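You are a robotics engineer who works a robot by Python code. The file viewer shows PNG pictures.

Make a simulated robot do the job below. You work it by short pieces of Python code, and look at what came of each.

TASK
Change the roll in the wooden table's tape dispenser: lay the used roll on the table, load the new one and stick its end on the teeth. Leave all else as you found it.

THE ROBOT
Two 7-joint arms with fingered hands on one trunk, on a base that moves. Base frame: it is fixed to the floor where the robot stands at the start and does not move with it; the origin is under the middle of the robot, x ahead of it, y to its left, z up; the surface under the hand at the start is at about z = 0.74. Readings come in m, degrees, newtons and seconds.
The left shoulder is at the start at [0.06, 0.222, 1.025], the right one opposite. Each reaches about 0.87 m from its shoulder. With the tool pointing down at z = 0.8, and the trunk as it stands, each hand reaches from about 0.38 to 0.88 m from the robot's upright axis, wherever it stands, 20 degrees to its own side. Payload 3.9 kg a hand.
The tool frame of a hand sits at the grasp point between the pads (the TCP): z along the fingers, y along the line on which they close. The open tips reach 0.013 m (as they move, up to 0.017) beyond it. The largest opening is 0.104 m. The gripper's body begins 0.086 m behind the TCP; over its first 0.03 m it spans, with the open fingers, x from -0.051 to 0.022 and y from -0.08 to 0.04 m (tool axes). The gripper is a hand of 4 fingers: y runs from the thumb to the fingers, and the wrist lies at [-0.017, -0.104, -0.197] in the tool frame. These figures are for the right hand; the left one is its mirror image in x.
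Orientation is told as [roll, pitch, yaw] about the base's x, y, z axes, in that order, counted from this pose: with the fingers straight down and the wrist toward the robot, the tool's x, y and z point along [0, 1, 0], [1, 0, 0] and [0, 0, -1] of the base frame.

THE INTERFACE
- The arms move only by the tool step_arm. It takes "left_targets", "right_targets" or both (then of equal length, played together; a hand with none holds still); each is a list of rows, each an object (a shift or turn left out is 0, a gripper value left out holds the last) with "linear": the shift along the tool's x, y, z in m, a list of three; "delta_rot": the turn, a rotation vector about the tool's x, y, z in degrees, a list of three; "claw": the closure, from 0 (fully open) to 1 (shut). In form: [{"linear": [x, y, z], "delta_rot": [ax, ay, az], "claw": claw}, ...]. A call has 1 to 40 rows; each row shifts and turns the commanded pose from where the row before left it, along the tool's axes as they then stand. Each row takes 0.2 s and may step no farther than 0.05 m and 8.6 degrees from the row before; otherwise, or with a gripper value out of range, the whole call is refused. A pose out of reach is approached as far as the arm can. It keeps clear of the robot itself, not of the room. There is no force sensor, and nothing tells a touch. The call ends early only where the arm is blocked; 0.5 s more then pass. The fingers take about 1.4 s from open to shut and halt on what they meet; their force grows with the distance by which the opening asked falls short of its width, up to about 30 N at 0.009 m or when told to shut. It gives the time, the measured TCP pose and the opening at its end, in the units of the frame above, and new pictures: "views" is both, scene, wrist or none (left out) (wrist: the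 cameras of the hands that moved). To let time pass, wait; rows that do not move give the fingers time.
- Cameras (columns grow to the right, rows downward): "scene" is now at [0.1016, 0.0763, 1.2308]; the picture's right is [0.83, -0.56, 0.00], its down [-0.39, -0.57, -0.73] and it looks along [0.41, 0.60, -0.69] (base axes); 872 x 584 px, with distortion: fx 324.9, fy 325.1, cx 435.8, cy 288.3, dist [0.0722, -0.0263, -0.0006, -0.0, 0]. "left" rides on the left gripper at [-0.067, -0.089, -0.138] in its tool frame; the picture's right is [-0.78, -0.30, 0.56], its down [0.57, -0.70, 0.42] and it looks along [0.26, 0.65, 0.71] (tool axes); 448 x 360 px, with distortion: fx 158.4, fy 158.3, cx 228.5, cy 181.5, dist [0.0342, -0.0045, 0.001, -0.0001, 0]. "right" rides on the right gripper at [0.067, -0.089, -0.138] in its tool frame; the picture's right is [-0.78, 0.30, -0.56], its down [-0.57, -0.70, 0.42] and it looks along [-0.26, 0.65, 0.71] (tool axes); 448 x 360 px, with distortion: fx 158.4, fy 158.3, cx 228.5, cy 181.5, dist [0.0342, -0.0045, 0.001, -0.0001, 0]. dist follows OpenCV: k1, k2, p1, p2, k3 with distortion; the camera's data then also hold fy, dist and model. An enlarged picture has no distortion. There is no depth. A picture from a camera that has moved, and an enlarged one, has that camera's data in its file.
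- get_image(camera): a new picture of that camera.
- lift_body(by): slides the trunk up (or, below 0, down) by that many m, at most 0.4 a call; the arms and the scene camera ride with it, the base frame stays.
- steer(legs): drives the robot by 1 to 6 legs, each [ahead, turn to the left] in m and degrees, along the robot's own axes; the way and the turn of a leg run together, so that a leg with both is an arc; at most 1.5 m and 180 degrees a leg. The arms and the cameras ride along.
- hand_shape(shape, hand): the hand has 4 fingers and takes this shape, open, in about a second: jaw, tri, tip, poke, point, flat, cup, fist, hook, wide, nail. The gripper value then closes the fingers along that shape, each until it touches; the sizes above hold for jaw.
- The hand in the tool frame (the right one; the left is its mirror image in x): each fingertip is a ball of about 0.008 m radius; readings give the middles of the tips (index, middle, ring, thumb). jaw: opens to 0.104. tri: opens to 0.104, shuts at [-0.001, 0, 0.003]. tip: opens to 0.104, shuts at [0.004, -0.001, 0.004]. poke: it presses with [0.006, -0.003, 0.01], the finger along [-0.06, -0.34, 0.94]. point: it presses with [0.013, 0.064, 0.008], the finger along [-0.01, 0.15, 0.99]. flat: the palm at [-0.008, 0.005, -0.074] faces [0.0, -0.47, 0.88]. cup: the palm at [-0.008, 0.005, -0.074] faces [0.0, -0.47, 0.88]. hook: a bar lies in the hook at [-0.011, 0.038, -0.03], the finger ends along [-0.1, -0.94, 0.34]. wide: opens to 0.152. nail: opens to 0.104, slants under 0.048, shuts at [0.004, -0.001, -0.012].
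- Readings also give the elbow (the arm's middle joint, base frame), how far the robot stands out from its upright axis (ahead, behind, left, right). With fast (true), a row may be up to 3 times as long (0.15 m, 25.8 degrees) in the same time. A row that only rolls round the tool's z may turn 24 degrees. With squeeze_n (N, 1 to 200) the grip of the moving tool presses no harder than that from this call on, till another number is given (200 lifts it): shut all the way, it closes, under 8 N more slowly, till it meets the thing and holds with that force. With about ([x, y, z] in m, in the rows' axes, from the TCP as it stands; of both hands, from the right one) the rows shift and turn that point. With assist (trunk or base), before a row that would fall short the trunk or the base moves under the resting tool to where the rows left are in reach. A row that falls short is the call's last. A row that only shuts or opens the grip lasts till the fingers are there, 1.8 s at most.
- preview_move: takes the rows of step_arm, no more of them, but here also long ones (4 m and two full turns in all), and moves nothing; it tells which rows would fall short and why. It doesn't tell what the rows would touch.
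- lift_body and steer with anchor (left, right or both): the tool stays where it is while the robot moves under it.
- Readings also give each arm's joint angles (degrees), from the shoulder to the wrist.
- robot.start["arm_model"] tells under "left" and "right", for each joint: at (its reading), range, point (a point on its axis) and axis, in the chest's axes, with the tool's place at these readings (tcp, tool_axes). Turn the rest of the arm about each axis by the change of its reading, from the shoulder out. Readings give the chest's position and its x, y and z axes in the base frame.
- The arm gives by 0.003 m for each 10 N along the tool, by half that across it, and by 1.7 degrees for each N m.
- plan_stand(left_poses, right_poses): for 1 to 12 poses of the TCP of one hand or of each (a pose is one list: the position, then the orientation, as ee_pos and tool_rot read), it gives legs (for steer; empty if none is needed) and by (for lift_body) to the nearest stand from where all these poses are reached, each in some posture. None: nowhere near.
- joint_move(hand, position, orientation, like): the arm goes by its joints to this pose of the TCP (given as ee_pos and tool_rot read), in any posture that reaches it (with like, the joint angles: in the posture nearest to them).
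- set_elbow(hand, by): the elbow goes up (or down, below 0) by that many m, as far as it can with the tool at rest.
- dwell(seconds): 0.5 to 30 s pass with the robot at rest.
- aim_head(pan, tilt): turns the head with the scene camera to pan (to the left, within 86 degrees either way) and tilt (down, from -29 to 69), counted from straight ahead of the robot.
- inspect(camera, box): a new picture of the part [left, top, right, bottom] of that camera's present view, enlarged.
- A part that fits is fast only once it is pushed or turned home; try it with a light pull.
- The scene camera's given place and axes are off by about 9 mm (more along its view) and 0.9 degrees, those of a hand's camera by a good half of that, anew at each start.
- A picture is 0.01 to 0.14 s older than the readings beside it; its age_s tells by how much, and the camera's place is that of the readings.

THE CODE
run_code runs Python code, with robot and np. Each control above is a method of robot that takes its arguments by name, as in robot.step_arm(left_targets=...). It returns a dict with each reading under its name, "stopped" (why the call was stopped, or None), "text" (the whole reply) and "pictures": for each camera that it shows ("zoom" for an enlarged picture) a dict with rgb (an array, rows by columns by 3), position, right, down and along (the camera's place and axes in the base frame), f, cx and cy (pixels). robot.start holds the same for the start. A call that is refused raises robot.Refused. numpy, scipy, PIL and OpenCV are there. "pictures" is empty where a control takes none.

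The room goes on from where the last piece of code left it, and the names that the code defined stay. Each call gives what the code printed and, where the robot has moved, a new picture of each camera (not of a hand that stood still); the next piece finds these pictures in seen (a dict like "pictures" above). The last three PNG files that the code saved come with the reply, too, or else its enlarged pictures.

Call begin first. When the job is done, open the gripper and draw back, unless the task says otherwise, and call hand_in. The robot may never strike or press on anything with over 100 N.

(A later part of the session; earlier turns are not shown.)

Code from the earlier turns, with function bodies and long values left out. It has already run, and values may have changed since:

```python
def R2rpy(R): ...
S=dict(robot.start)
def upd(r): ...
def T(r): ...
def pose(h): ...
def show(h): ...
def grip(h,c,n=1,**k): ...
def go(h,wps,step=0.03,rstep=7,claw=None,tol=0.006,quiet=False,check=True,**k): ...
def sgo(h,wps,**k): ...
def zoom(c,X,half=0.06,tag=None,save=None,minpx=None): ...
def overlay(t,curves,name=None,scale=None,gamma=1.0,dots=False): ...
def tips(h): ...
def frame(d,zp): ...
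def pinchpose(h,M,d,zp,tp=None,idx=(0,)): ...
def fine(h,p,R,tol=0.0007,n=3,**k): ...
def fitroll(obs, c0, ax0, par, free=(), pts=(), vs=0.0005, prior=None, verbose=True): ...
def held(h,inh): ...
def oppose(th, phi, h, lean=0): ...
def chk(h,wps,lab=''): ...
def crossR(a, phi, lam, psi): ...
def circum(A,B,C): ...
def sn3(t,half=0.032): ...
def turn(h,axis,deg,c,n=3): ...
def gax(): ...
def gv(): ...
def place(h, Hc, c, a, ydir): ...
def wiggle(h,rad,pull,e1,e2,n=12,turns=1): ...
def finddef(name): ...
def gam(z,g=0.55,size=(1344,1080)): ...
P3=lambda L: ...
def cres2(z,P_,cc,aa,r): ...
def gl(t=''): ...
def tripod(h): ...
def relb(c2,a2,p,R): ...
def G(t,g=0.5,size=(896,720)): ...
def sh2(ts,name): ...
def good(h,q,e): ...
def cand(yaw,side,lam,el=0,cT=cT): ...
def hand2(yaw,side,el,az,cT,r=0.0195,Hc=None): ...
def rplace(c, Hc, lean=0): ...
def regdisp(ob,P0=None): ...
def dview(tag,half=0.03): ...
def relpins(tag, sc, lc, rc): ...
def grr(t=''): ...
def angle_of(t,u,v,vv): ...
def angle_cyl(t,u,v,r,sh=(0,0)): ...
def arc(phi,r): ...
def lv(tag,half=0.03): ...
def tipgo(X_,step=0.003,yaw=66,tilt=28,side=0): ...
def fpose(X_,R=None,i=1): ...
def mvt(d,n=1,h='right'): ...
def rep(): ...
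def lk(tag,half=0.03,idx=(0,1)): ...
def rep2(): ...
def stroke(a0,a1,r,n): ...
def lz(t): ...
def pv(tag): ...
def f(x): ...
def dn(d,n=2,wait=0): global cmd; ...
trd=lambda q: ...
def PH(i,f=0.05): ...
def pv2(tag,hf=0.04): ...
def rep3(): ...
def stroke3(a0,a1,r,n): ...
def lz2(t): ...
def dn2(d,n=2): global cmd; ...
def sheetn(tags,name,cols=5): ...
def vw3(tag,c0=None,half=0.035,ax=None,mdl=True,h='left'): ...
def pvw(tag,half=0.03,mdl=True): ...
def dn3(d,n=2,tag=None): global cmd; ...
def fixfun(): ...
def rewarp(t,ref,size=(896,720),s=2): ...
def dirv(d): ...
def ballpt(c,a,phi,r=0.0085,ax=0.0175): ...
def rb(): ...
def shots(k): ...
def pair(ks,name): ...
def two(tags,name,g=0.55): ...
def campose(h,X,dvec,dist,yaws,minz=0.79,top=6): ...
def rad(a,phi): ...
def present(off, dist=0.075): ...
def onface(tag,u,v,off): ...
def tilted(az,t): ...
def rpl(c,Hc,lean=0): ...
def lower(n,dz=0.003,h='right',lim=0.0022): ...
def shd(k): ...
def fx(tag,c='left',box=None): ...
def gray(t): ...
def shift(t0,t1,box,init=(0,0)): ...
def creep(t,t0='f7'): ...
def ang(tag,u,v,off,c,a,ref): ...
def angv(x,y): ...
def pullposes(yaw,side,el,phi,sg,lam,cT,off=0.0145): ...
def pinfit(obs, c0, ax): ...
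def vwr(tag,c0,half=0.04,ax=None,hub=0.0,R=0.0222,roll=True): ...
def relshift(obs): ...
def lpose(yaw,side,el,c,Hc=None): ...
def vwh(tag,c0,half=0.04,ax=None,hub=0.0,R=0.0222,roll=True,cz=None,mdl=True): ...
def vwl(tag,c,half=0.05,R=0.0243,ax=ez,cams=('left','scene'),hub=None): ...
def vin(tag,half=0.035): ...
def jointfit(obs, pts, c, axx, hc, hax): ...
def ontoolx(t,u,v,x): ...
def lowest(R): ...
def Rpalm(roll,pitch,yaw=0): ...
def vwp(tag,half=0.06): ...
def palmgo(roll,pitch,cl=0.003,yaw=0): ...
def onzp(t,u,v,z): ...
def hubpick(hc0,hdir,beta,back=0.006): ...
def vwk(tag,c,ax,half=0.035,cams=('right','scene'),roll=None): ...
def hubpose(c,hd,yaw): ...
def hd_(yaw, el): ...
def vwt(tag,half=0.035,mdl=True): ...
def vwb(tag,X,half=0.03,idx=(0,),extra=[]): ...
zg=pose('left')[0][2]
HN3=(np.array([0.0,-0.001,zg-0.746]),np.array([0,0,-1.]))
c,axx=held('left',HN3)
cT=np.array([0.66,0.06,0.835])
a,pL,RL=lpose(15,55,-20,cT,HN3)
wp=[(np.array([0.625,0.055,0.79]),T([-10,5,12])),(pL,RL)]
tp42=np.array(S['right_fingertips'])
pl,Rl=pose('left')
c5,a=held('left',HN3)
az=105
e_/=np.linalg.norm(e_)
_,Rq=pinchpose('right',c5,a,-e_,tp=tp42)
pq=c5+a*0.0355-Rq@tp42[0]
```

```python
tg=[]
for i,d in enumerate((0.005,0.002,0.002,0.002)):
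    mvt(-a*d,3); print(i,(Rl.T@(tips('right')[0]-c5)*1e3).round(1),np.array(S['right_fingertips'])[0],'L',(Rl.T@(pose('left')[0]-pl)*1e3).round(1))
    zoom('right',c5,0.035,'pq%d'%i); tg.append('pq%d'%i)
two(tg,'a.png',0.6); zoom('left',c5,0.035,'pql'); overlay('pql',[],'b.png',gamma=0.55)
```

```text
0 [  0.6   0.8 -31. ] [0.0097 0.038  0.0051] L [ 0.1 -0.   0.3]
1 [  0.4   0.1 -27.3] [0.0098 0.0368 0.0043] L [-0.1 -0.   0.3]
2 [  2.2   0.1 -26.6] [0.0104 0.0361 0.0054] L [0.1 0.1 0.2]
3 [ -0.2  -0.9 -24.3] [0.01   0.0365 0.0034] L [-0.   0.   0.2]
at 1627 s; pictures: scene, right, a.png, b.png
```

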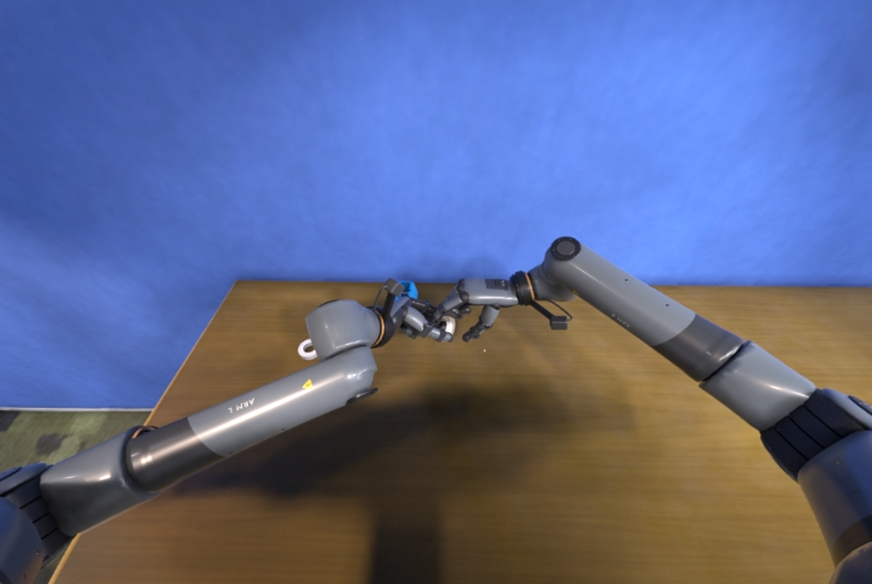

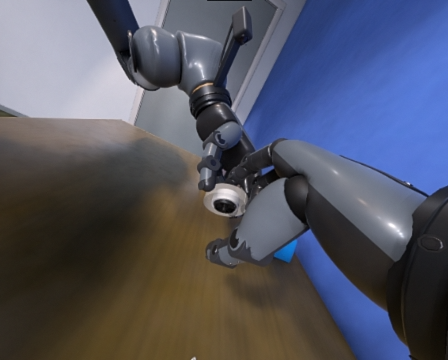

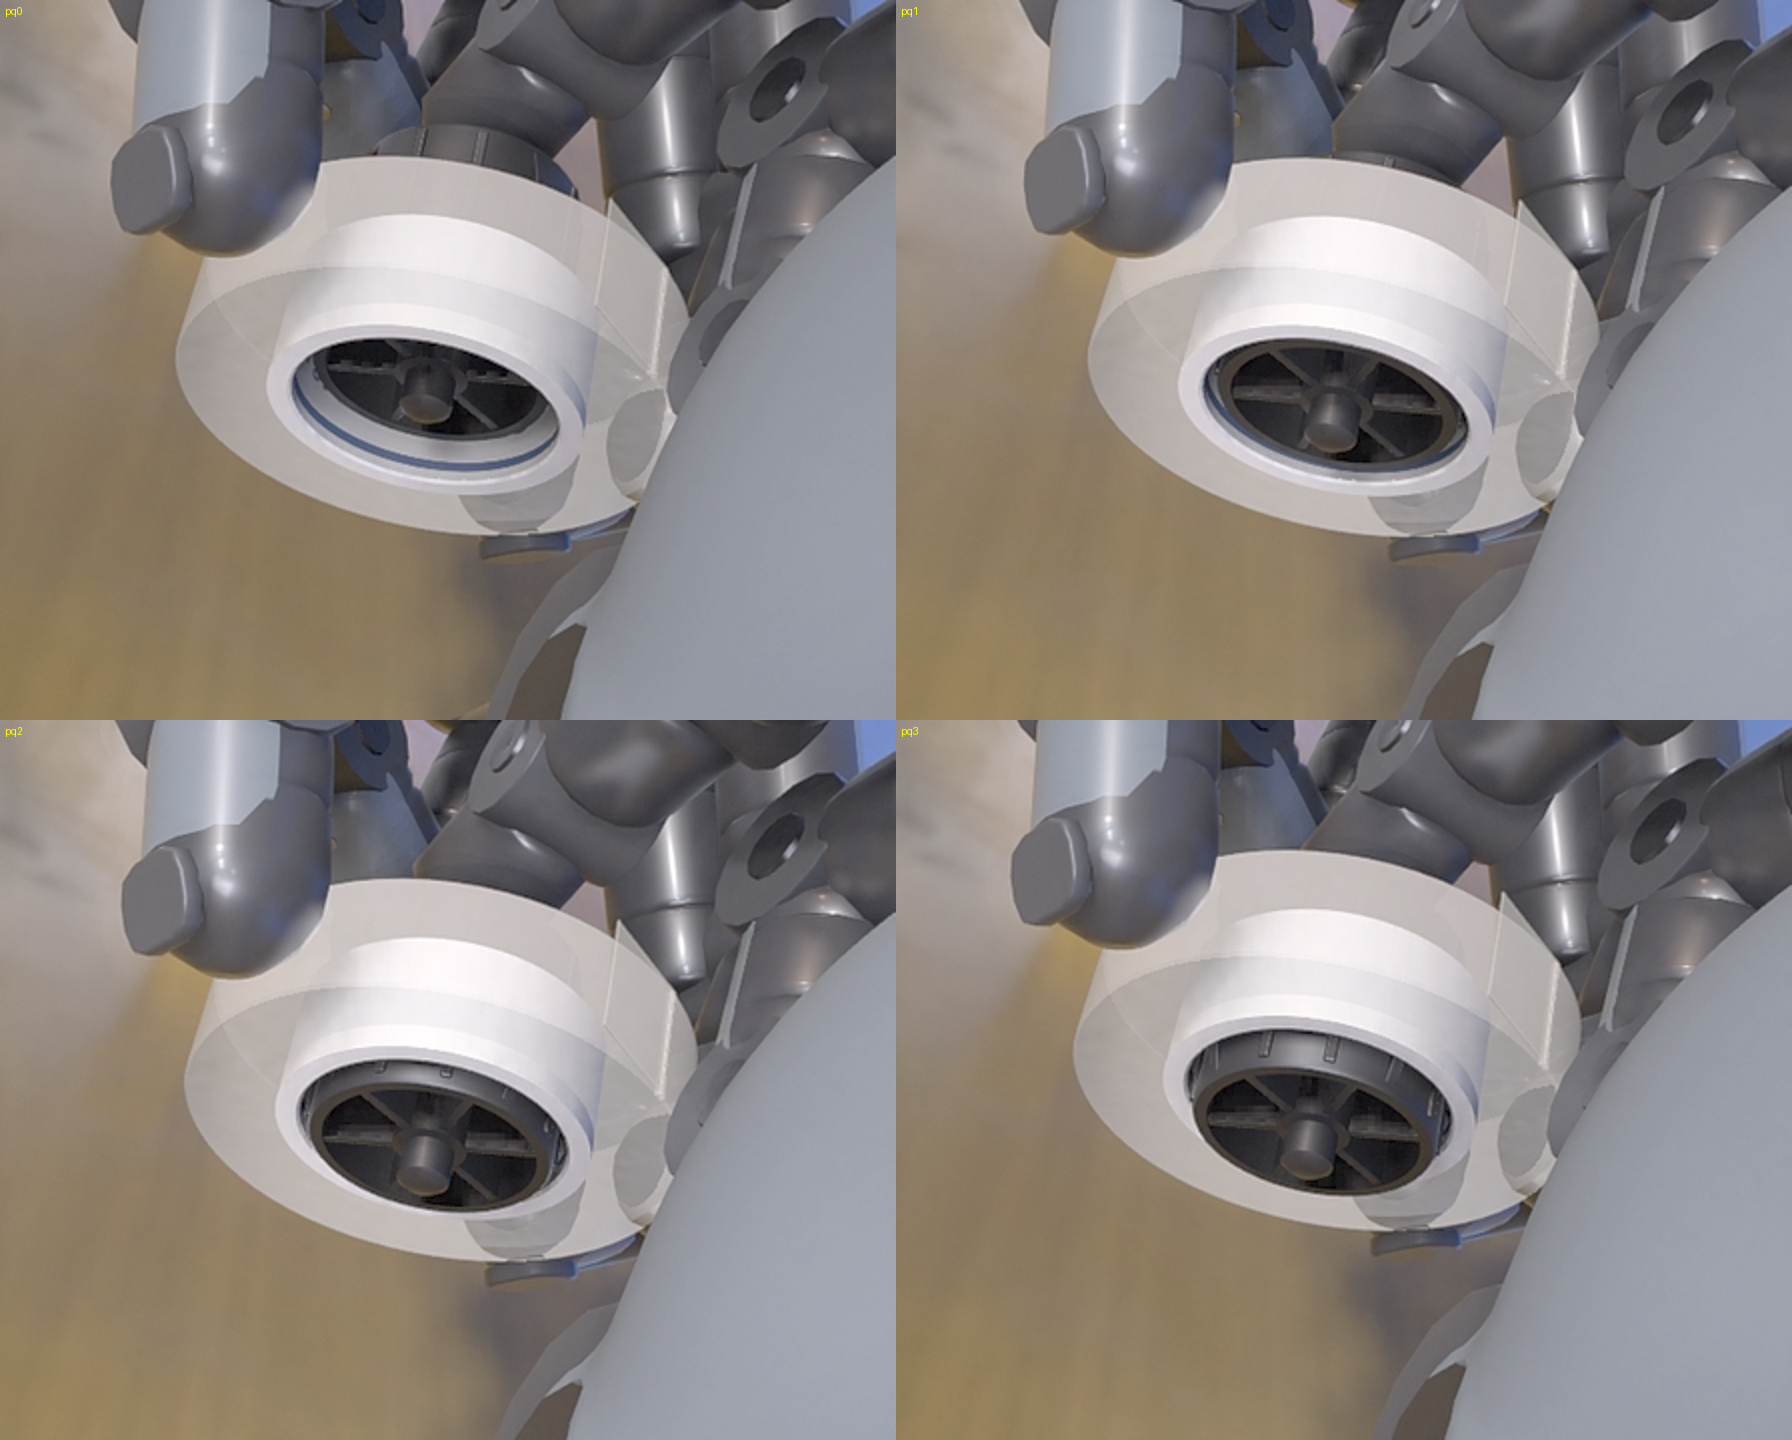

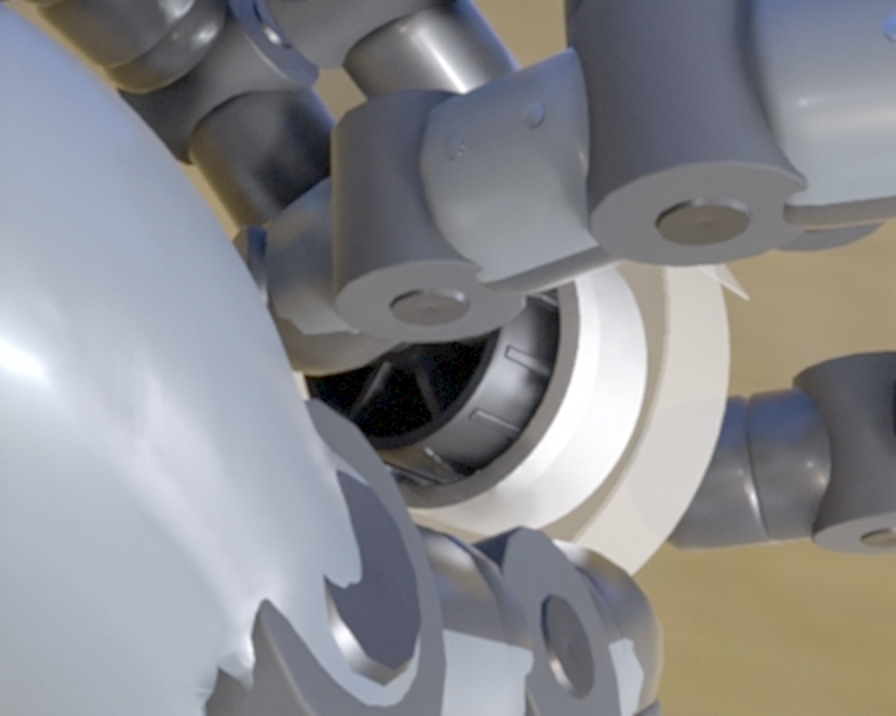

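```python
def huboff(tag,bore,drum,pin,rim=None):
    obs=[(tag,'-0.006','0.0128',bore),(tag,'hub-0.011','0.0114',drum)]+([(tag,'-0.006','0.0243',rim)] if rim else [])
    return fitroll(obs,c5,a,{'hub':0.0},free=('hub',),pts=[(tag,'hub-0.0146',pin)])
huboff('pq3',[(404,309),(289,360),(559,415),(504,338),(334,320),(540,455)],[(394,342),(299,388),(434,475),(536,430),(494,368),(340,440),(500,465)],(410,443),[(178,335),(250,255),(380,236),(520,262),(260,440),(400,500),(500,511)]);
```

```text
c [0.657  0.0596 0.837 ] ax [-0.026   0.8463  0.5321] {'hub': np.float64(2.41)} rms 2.39 sd [0.56 1.08 0.7  0.27 0.39 0.12] {'pq3': array([-0., -0.,  0.])}
at 1627 s; pictures: none, as the robot has not moved
```

```python
mvt(-a*0.0012,3); mvt(-a*0.001,3); upd(robot.dwell(seconds=0.5))
zoom('right',c5,0.03,'pq4'); overlay('pq4',[],'a.png',gamma=0.6); zoom('left',c5,0.03,'pql'); overlay('pql',[],'b.png',gamma=0.55)
```

```text
at 1630 s; pictures: scene, a.png, b.png
```

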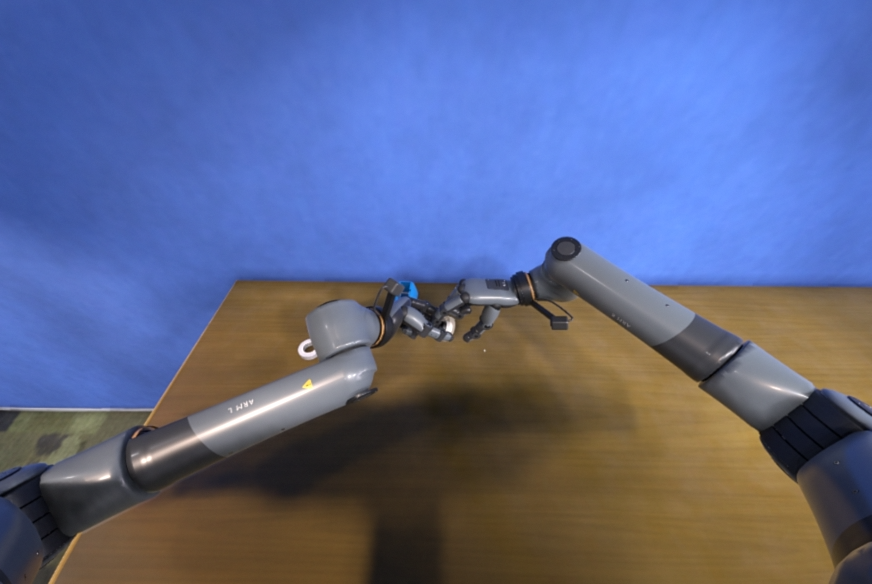

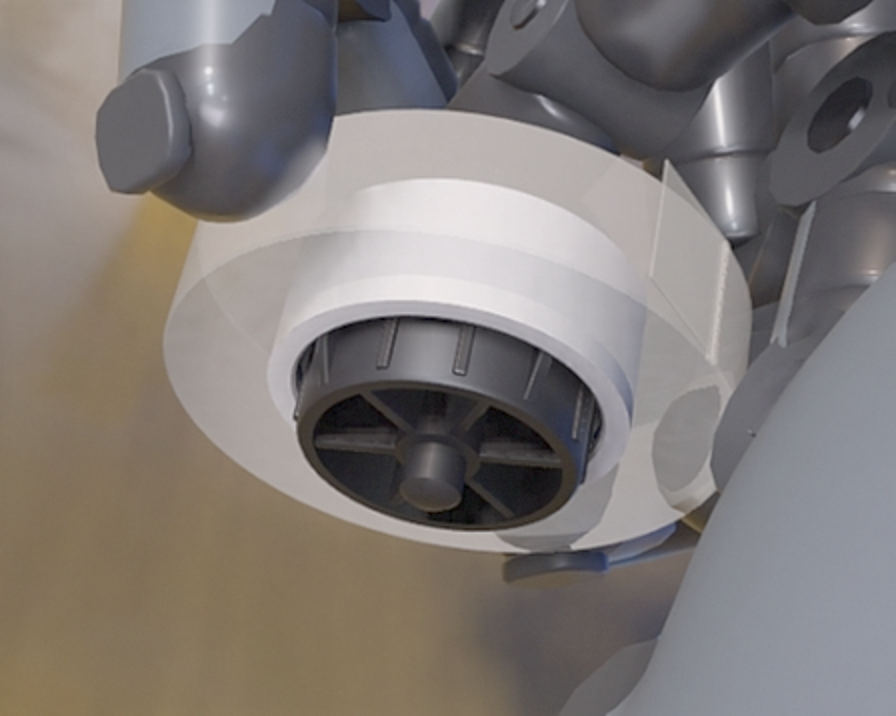

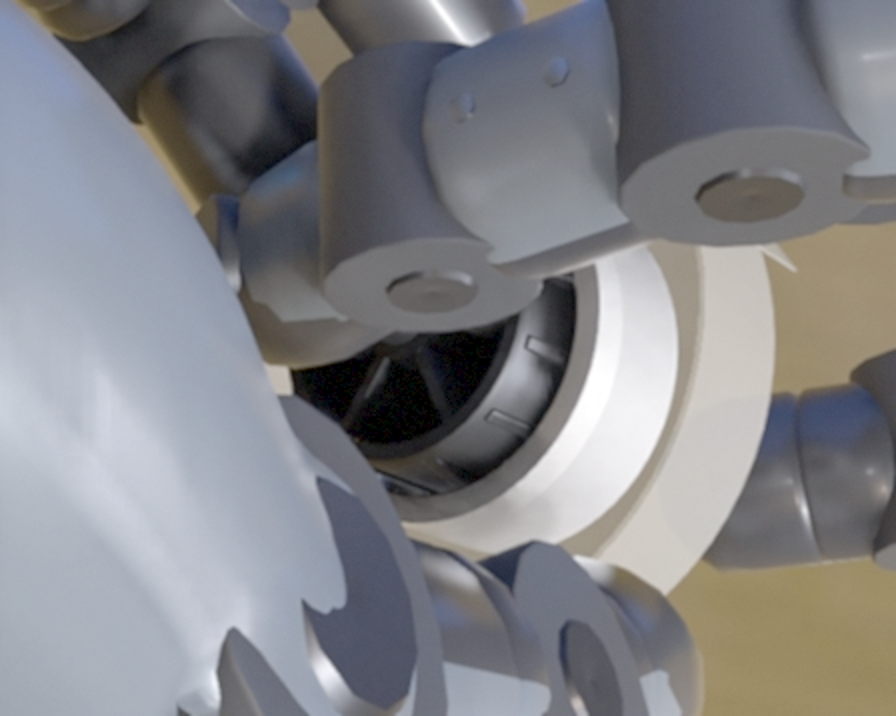

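```python
huboff('pq4',[(420,316),(292,380),(601,425),(540,350),(335,330),(592,455)],[(400,379),(298,425),(450,530),(578,470),(530,410),(340,490),(540,515)],(430,495),[(164,350),(240,255),(380,231),(560,268),(260,470),(420,541),(540,551)]);
mvt(a*0.006,2); mvt(e_*0.04,4); mvt(e_*0.015-a*0.012,2); show('right')
for cn,nm in (('right','a.png'),('left','b.png'),('scene','c.png')):
    z=zoom(cn,c5,0.03,'cm'+cn[0],minpx=13); overlay(z,[],nm,gamma=0.6)
```

```text
c [0.6595 0.0604 0.836 ] ax [-0.0345  0.8445  0.5345] {'hub': np.float64(0.26)} rms 1.59 sd [0.55 0.89 0.62 0.23 0.34 0.11] {'pq4': array([-0.,  0.,  0.])}
right pos [0.6752 0.012  0.8696] rpy [ 13.9 -32.6  82.5] gap 0.0638 q [39.5, 52.6, -36.9, 91.9, 130.1, -63.7, -60.9] elbow [ 0.399  -0.3392  1.0055] t 1632.4
at 1632 s; pictures: scene, right, a.png, b.png, c.png
```

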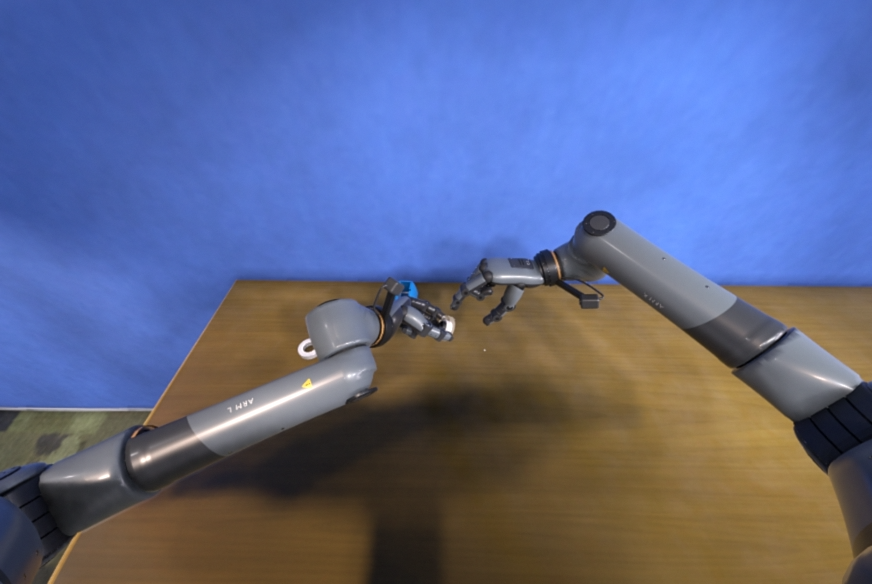

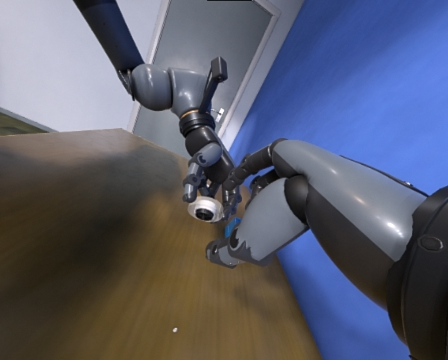

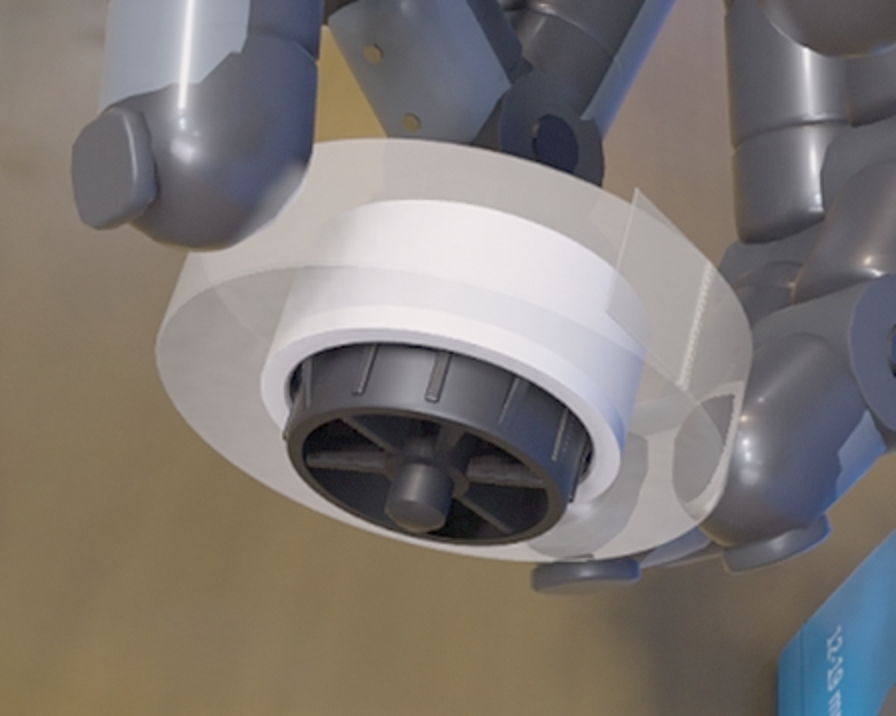

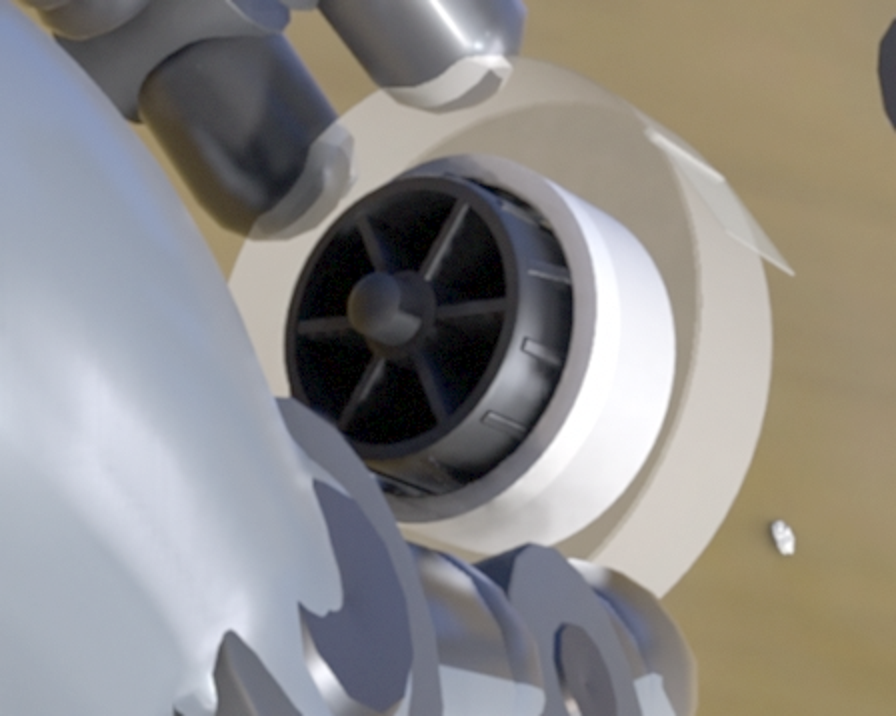

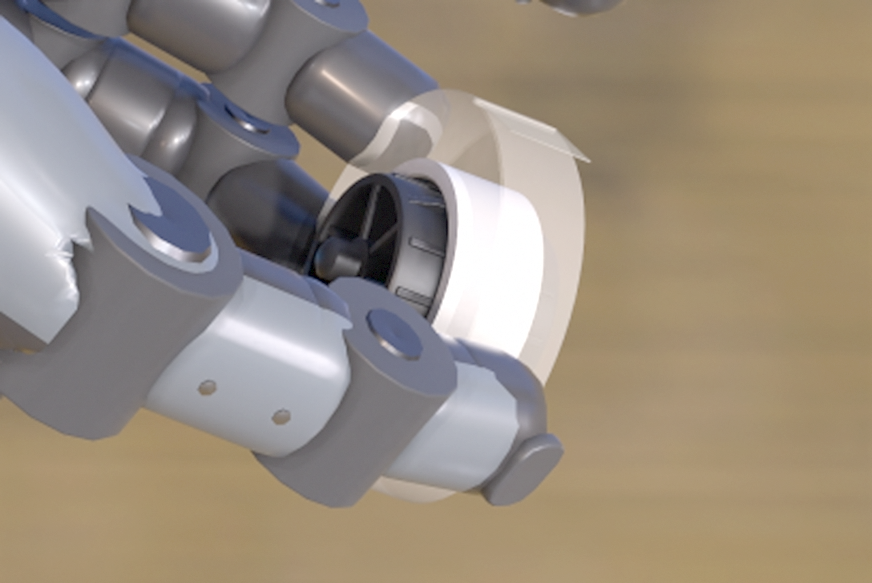

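```python
grip('right',0.74,1,squeeze_n=11); upd(robot.dwell(seconds=0.5)); print(np.array(S['right_fingertips'])[[0,3]])
pl,Rl=pose('left')
c6=pinfit([('cml',372,306,0.01486),('cmr',414,514,-0.01434),('cms',325,259,0.01486)],c5,a); print(c6,Rl.T@(c6-pl))
az=110; e=np.cos(np.radians(az))*Rl[:,1]-np.sin(np.radians(az))*Rl[:,0]; e-=a*(a@e); e/=np.linalg.norm(e)
HRn=(np.array([0.003,-0.002,0.0262]),np.array([0.33,0.944,0.02])/np.linalg.norm([0.33,0.944,0.02]))
RR=frame(a,-e)@frame(HRn[1],[0,0,1.]).T; pR=c6-RR@HRn[0]; print(pR,np.round(R2rpy(RR)))
go('right',[(pR+e*0.035,RR)],step=0.01,rstep=5); fine('right',pR+e*0.02,RR,step=0.008)
vwr('hv1',c6,half=0.04,hub=0.0003,R=0.0243,ax=a)
```

```text
[[ 0.0101  0.021   0.0038]
 [-0.0003 -0.022   0.0026]]
res [1.58 0.3  1.62]
[0.6598 0.0606 0.8354] [-0.0007 -0.0015  0.0067]
[0.6654 0.047  0.8574] [ 16. -31.  69.]
right pos [0.6691 0.0275 0.8869] rpy [ 16.  -30.7  68.6] gap 0.028 q [37.9, 61.4, -40.5, 106.9, 125.5, -44.2, -45.9] elbow [ 0.3771 -0.3693  1.0291] t 1635.6
right pos [0.6657 0.0357 0.8721] rpy [ 16.3 -30.1  69.1] gap 0.028 q [38.0, 59.5, -42.0, 106.1, 123.7, -43.9, -45.8] elbow [ 0.3813 -0.3619  1.0226] t 1637.6
at 1638 s; pictures: scene, right, a.png, b.png, c.png
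```

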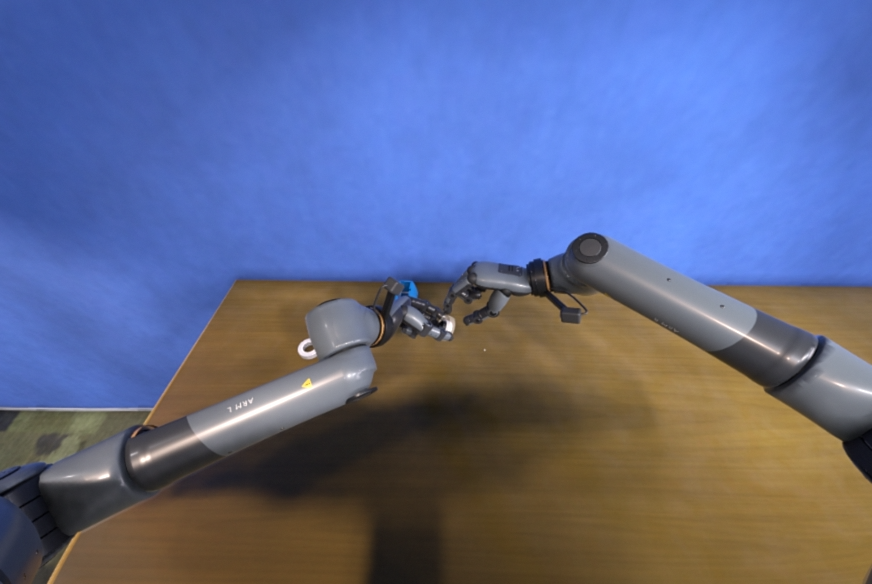

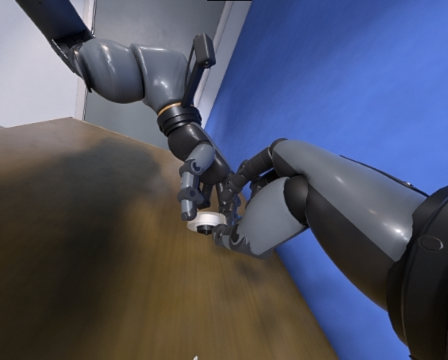

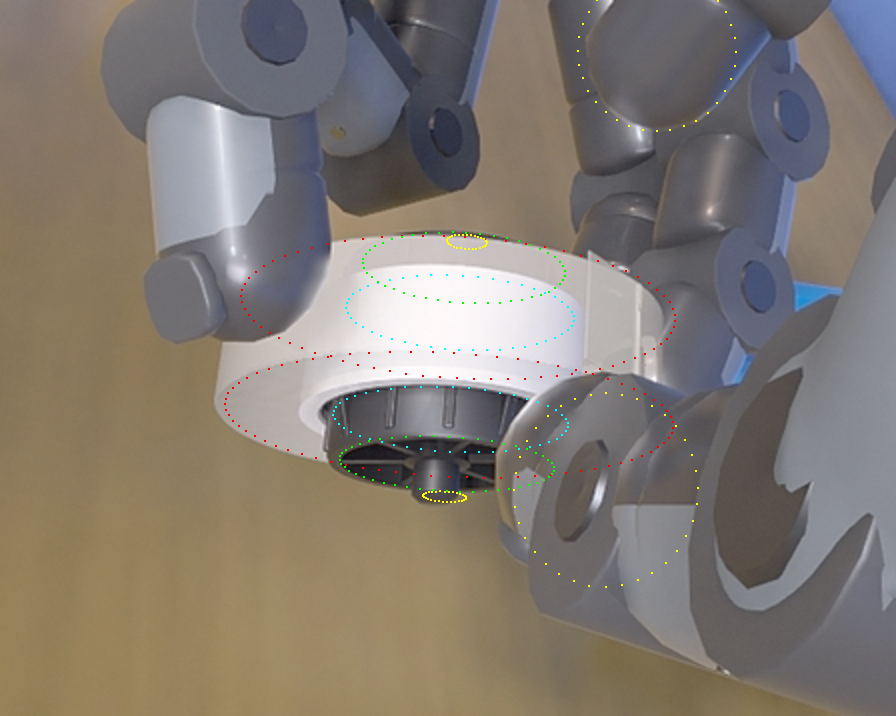

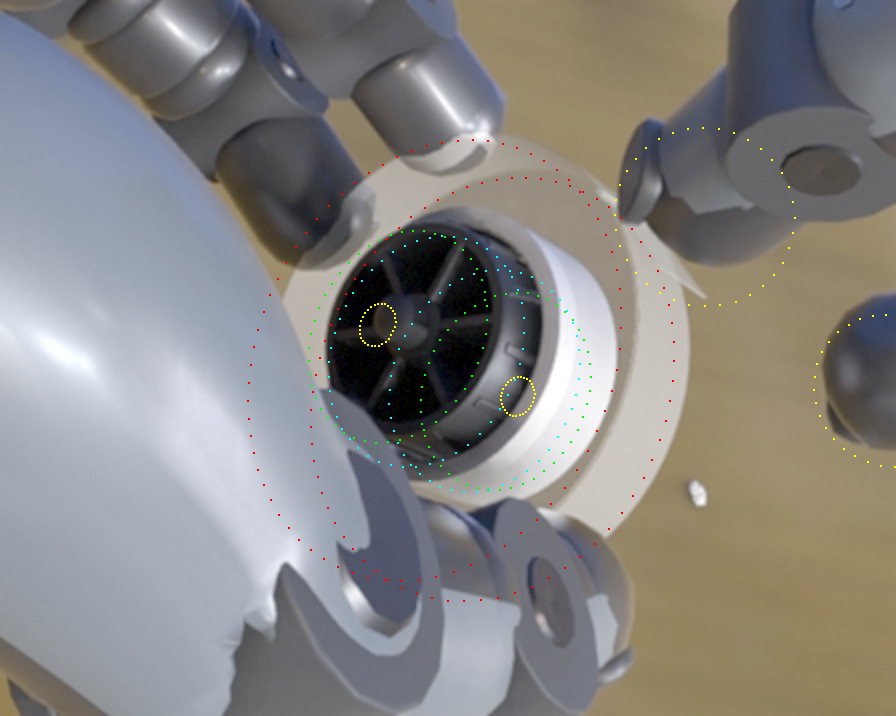

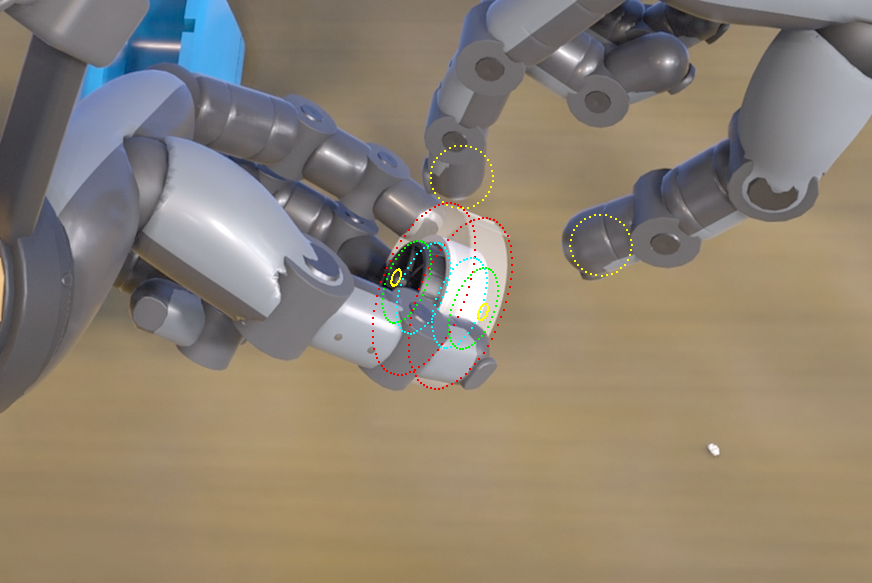

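```python
s3=relshift([('hv1r',c6,-3,8,1),('hv1l',c6,3,19,1),('hv1s',c6,2,5,0.7)])
p,R=pose('right'); d=pR+s3*0.8-p; print(d@e,d-e*(d@e))
mvt(d-e*(d@e),2); mvt(e*(d@e),6); show('right'); print(np.array(S['right_fingertips'])[[0,3]].tolist(),(Rl.T@(pose('left')[0]-pl)*1e3).round(1))
vwr('hv2',c6,half=0.04,hub=0.0003,R=0.0243,ax=a)
```

```text
shift mm [-1.1 -0.9 -0.6] res [-0.8 -0.1  0.1 -0.7  0.2 -0.1]
-0.018540441951521273 [0.0003 0.0006 0.0003]
right pos [0.6637 0.0474 0.8585] rpy [ 16.3 -30.   68.9] gap 0.028 q [37.9, 57.6, -43.5, 105.7, 121.9, -42.5, -45.9] elbow [ 0.3848 -0.357   1.0139] t 1639.7
[[0.0101, 0.021, 0.0038], [-0.0003, -0.022, 0.0026]] [ 0.   0.1 -0.1]
at 1640 s; pictures: scene, right, a.png, b.png, c.png
```

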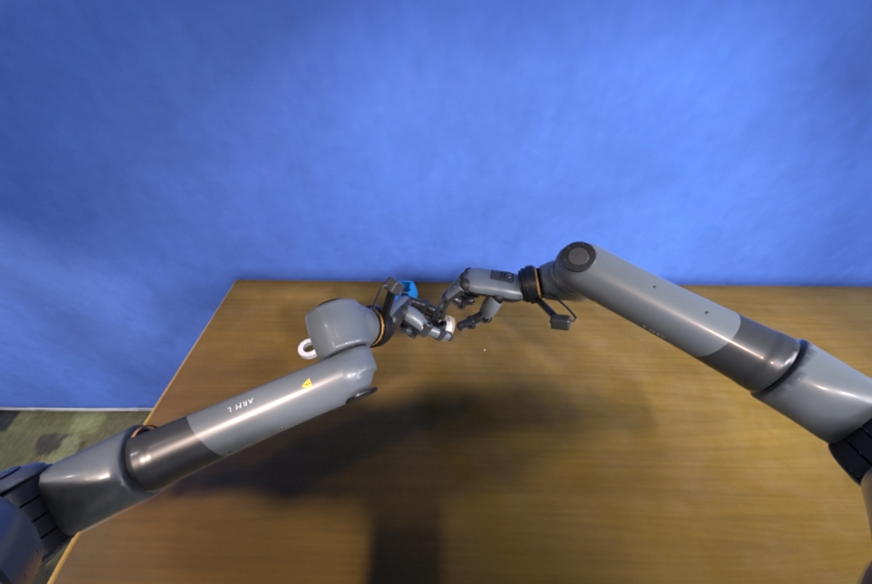

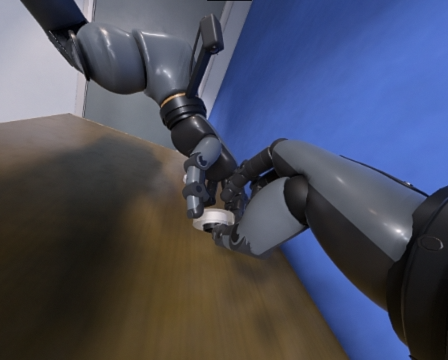

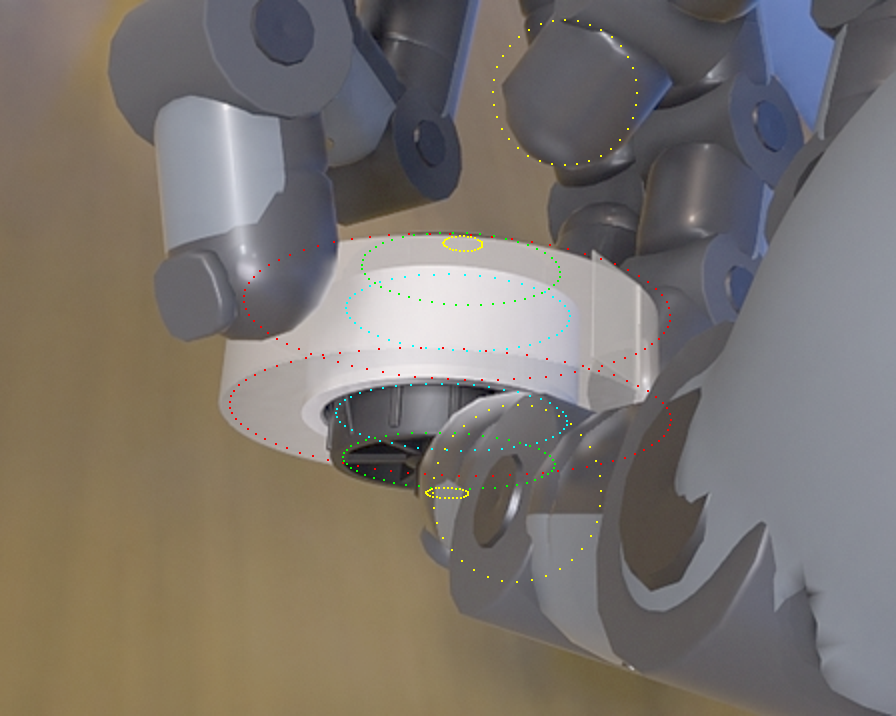

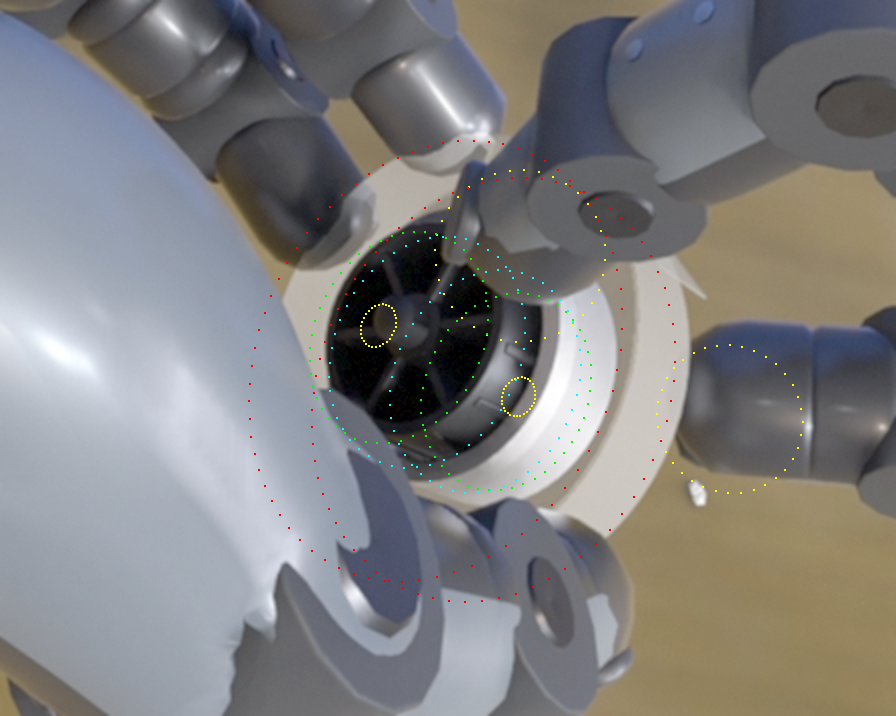

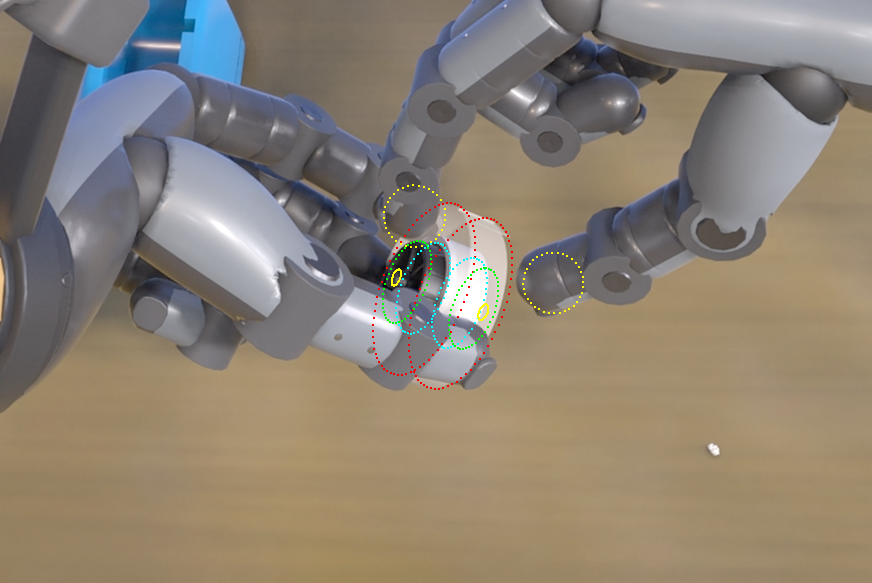

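```python
s4=relshift([('hv2r',c6,-6,4,1),('hv2l',c6,-5,14,1),('hv2s',c6,-1,3,0.7)])
for i in (0,3):
    q=tips('right')[i]-(c6+s4); print(i,'axial',round(q@a*1e3,1),'radial',round(np.linalg.norm(q-a*(q@a))*1e3,1),'along e',round(q@e*1e3,1),'across',round(q@np.cross(a,e)*1e3,1))
```

```text
shift mm [-0.9  0.1 -0.7] res [-0.4 -0.1  0.1 -0.5  0.1  0.2]
0 axial 24.9 radial 24.0 along e 24.0 across -0.1
3 axial -19.1 radial 25.1 along e 24.7 across -4.5
at 1640 s; pictures: none, as the robot has not moved
```

```python
mvt(-e*0.0022+np.cross(a,e)*0.0018,3)
grip('right',1.0,1,squeeze_n=11); upd(robot.dwell(seconds=0.9)); show('right'); print(np.array(S['right_fingertips'])[[0,3]].tolist(),(Rl.T@(pose('left')[0]-pl)*1e3).round(1))
for cn,nm in (('right','a.png'),('left','b.png'),('scene','c.png')):
    z=zoom(cn,c6,0.035,'hv3'+cn[0],minpx=13); overlay(z,[],nm,gamma=0.6)
```

```text
right pos [0.6665 0.0502 0.8557] rpy [ 16.3 -30.   68.9] gap 0.0066 q [38.1, 57.0, -43.7, 105.0, 121.6, -42.6, -46.0] elbow [ 0.3861 -0.3512  1.0124] t 1643.0
[[0.0072, 0.0069, 0.0045], [-0.0001, -0.016, 0.0028]] [0.1 0.2 0. ]
at 1643 s; pictures: scene, right, a.png, b.png, c.png
```

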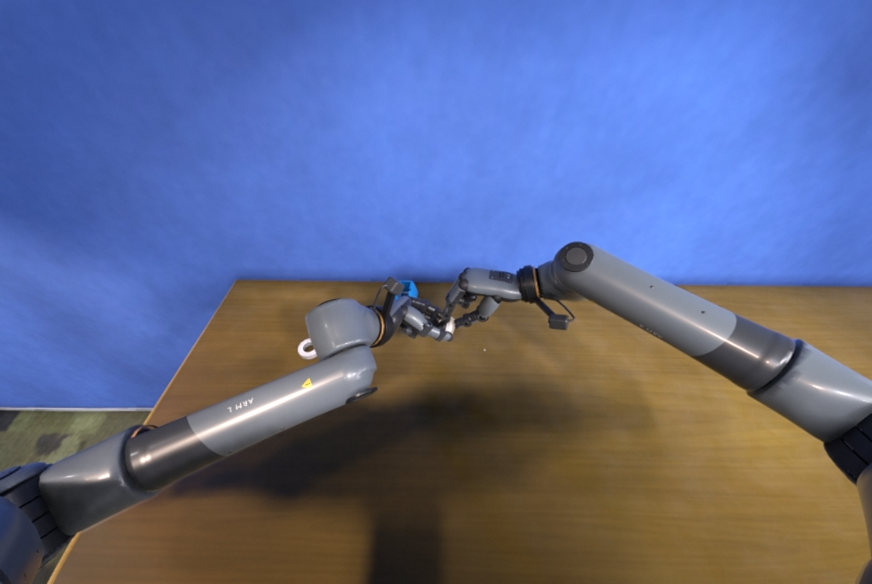

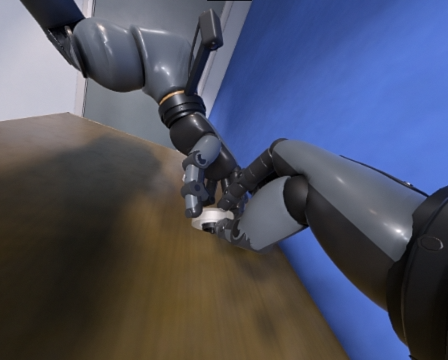

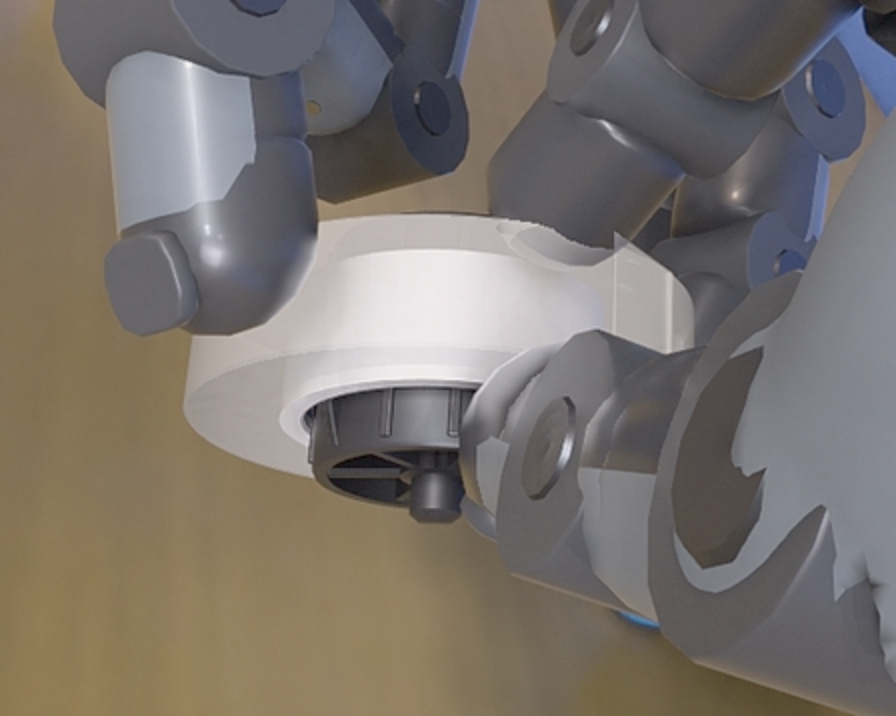

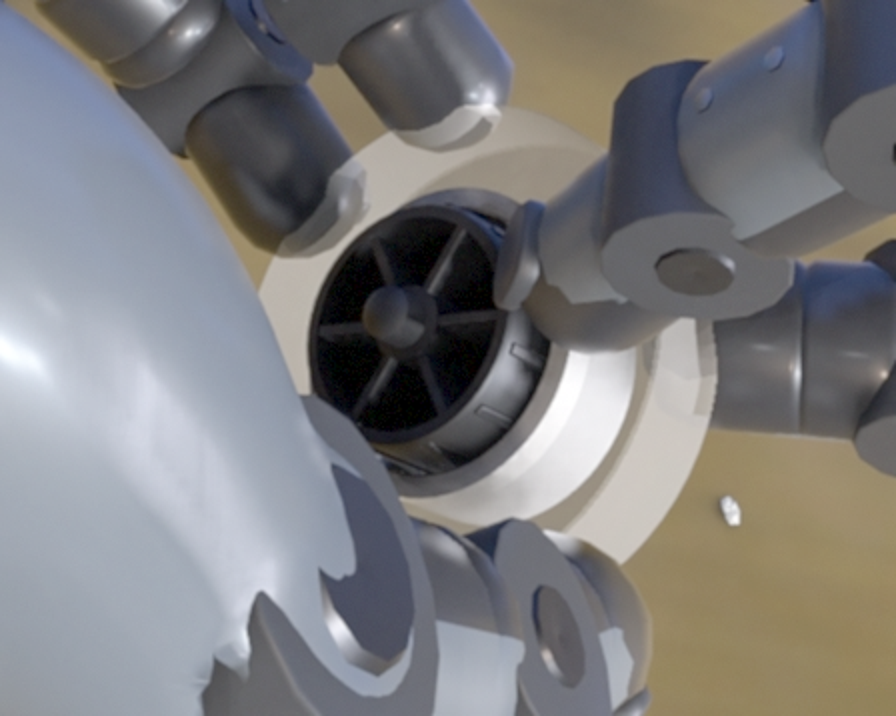

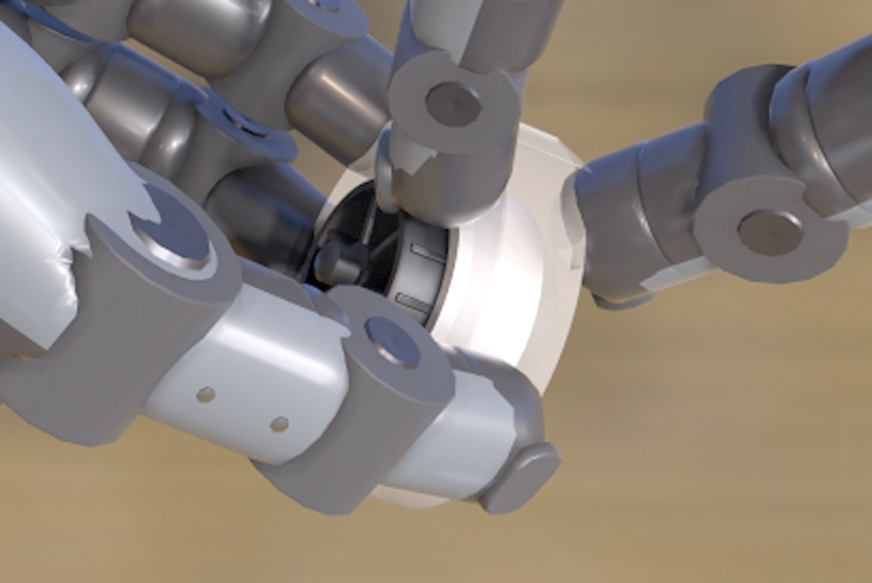

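```python
show('left'); show('right')
print(a, e, HRn)
```

```text
left pos [0.6609 0.0669 0.8379] rpy [-54.9  19.9  15. ] gap 0.0395 q [23.9, 46.4, -51.8, 122.4, 24.2, -48.5, 116.0] elbow [0.3382 0.4873 0.936 ] t 1643.0
right pos [0.6665 0.0502 0.8557] rpy [ 16.3 -30.   68.9] gap 0.0066 q [38.1, 57.0, -43.7, 105.0, 121.6, -42.6, -46.0] elbow [ 0.3861 -0.3512  1.0124] t 1643.0
[-0.0205  0.8401  0.542 ] [ 0.0811 -0.5389  0.8384] (array([ 0.003 , -0.002 ,  0.0262]), array([0.3299, 0.9438, 0.02  ]))
at 1643 s; pictures: none, as the robot has not moved
```

```python
c0=np.array([0.660,0.061,0.835])
grip('left',0.45,1); upd(robot.dwell(seconds=0.6))
grip('left',0.33,1); upd(robot.dwell(seconds=0.7))
show('left'); show('right'); print(S['right_fingertips'])
vwr('ho1',c0,0.05,R=0.0243)
```

```text
left pos [0.6607 0.0669 0.8381] rpy [-54.8  19.9  14.9] gap 0.0706 q [23.9, 46.5, -51.8, 122.5, 24.2, -48.5, 115.9] elbow [0.3371 0.4863 0.934 ] t 1646.4
right pos [0.6666 0.0502 0.8556] rpy [ 16.3 -30.1  68.9] gap 0.0079 q [38.1, 57.0, -43.7, 105.0, 121.6, -42.6, -46.0] elbow [ 0.3861 -0.3512  1.0124] t 1646.4
[[0.0072, 0.0069, 0.0045], [-0.0113, -0.0024, -0.0553], [-0.0305, -0.0047, -0.063], [0.0, -0.0163, 0.0012]]
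at 1646 s; pictures: scene, left, a.png, b.png, c.png
```

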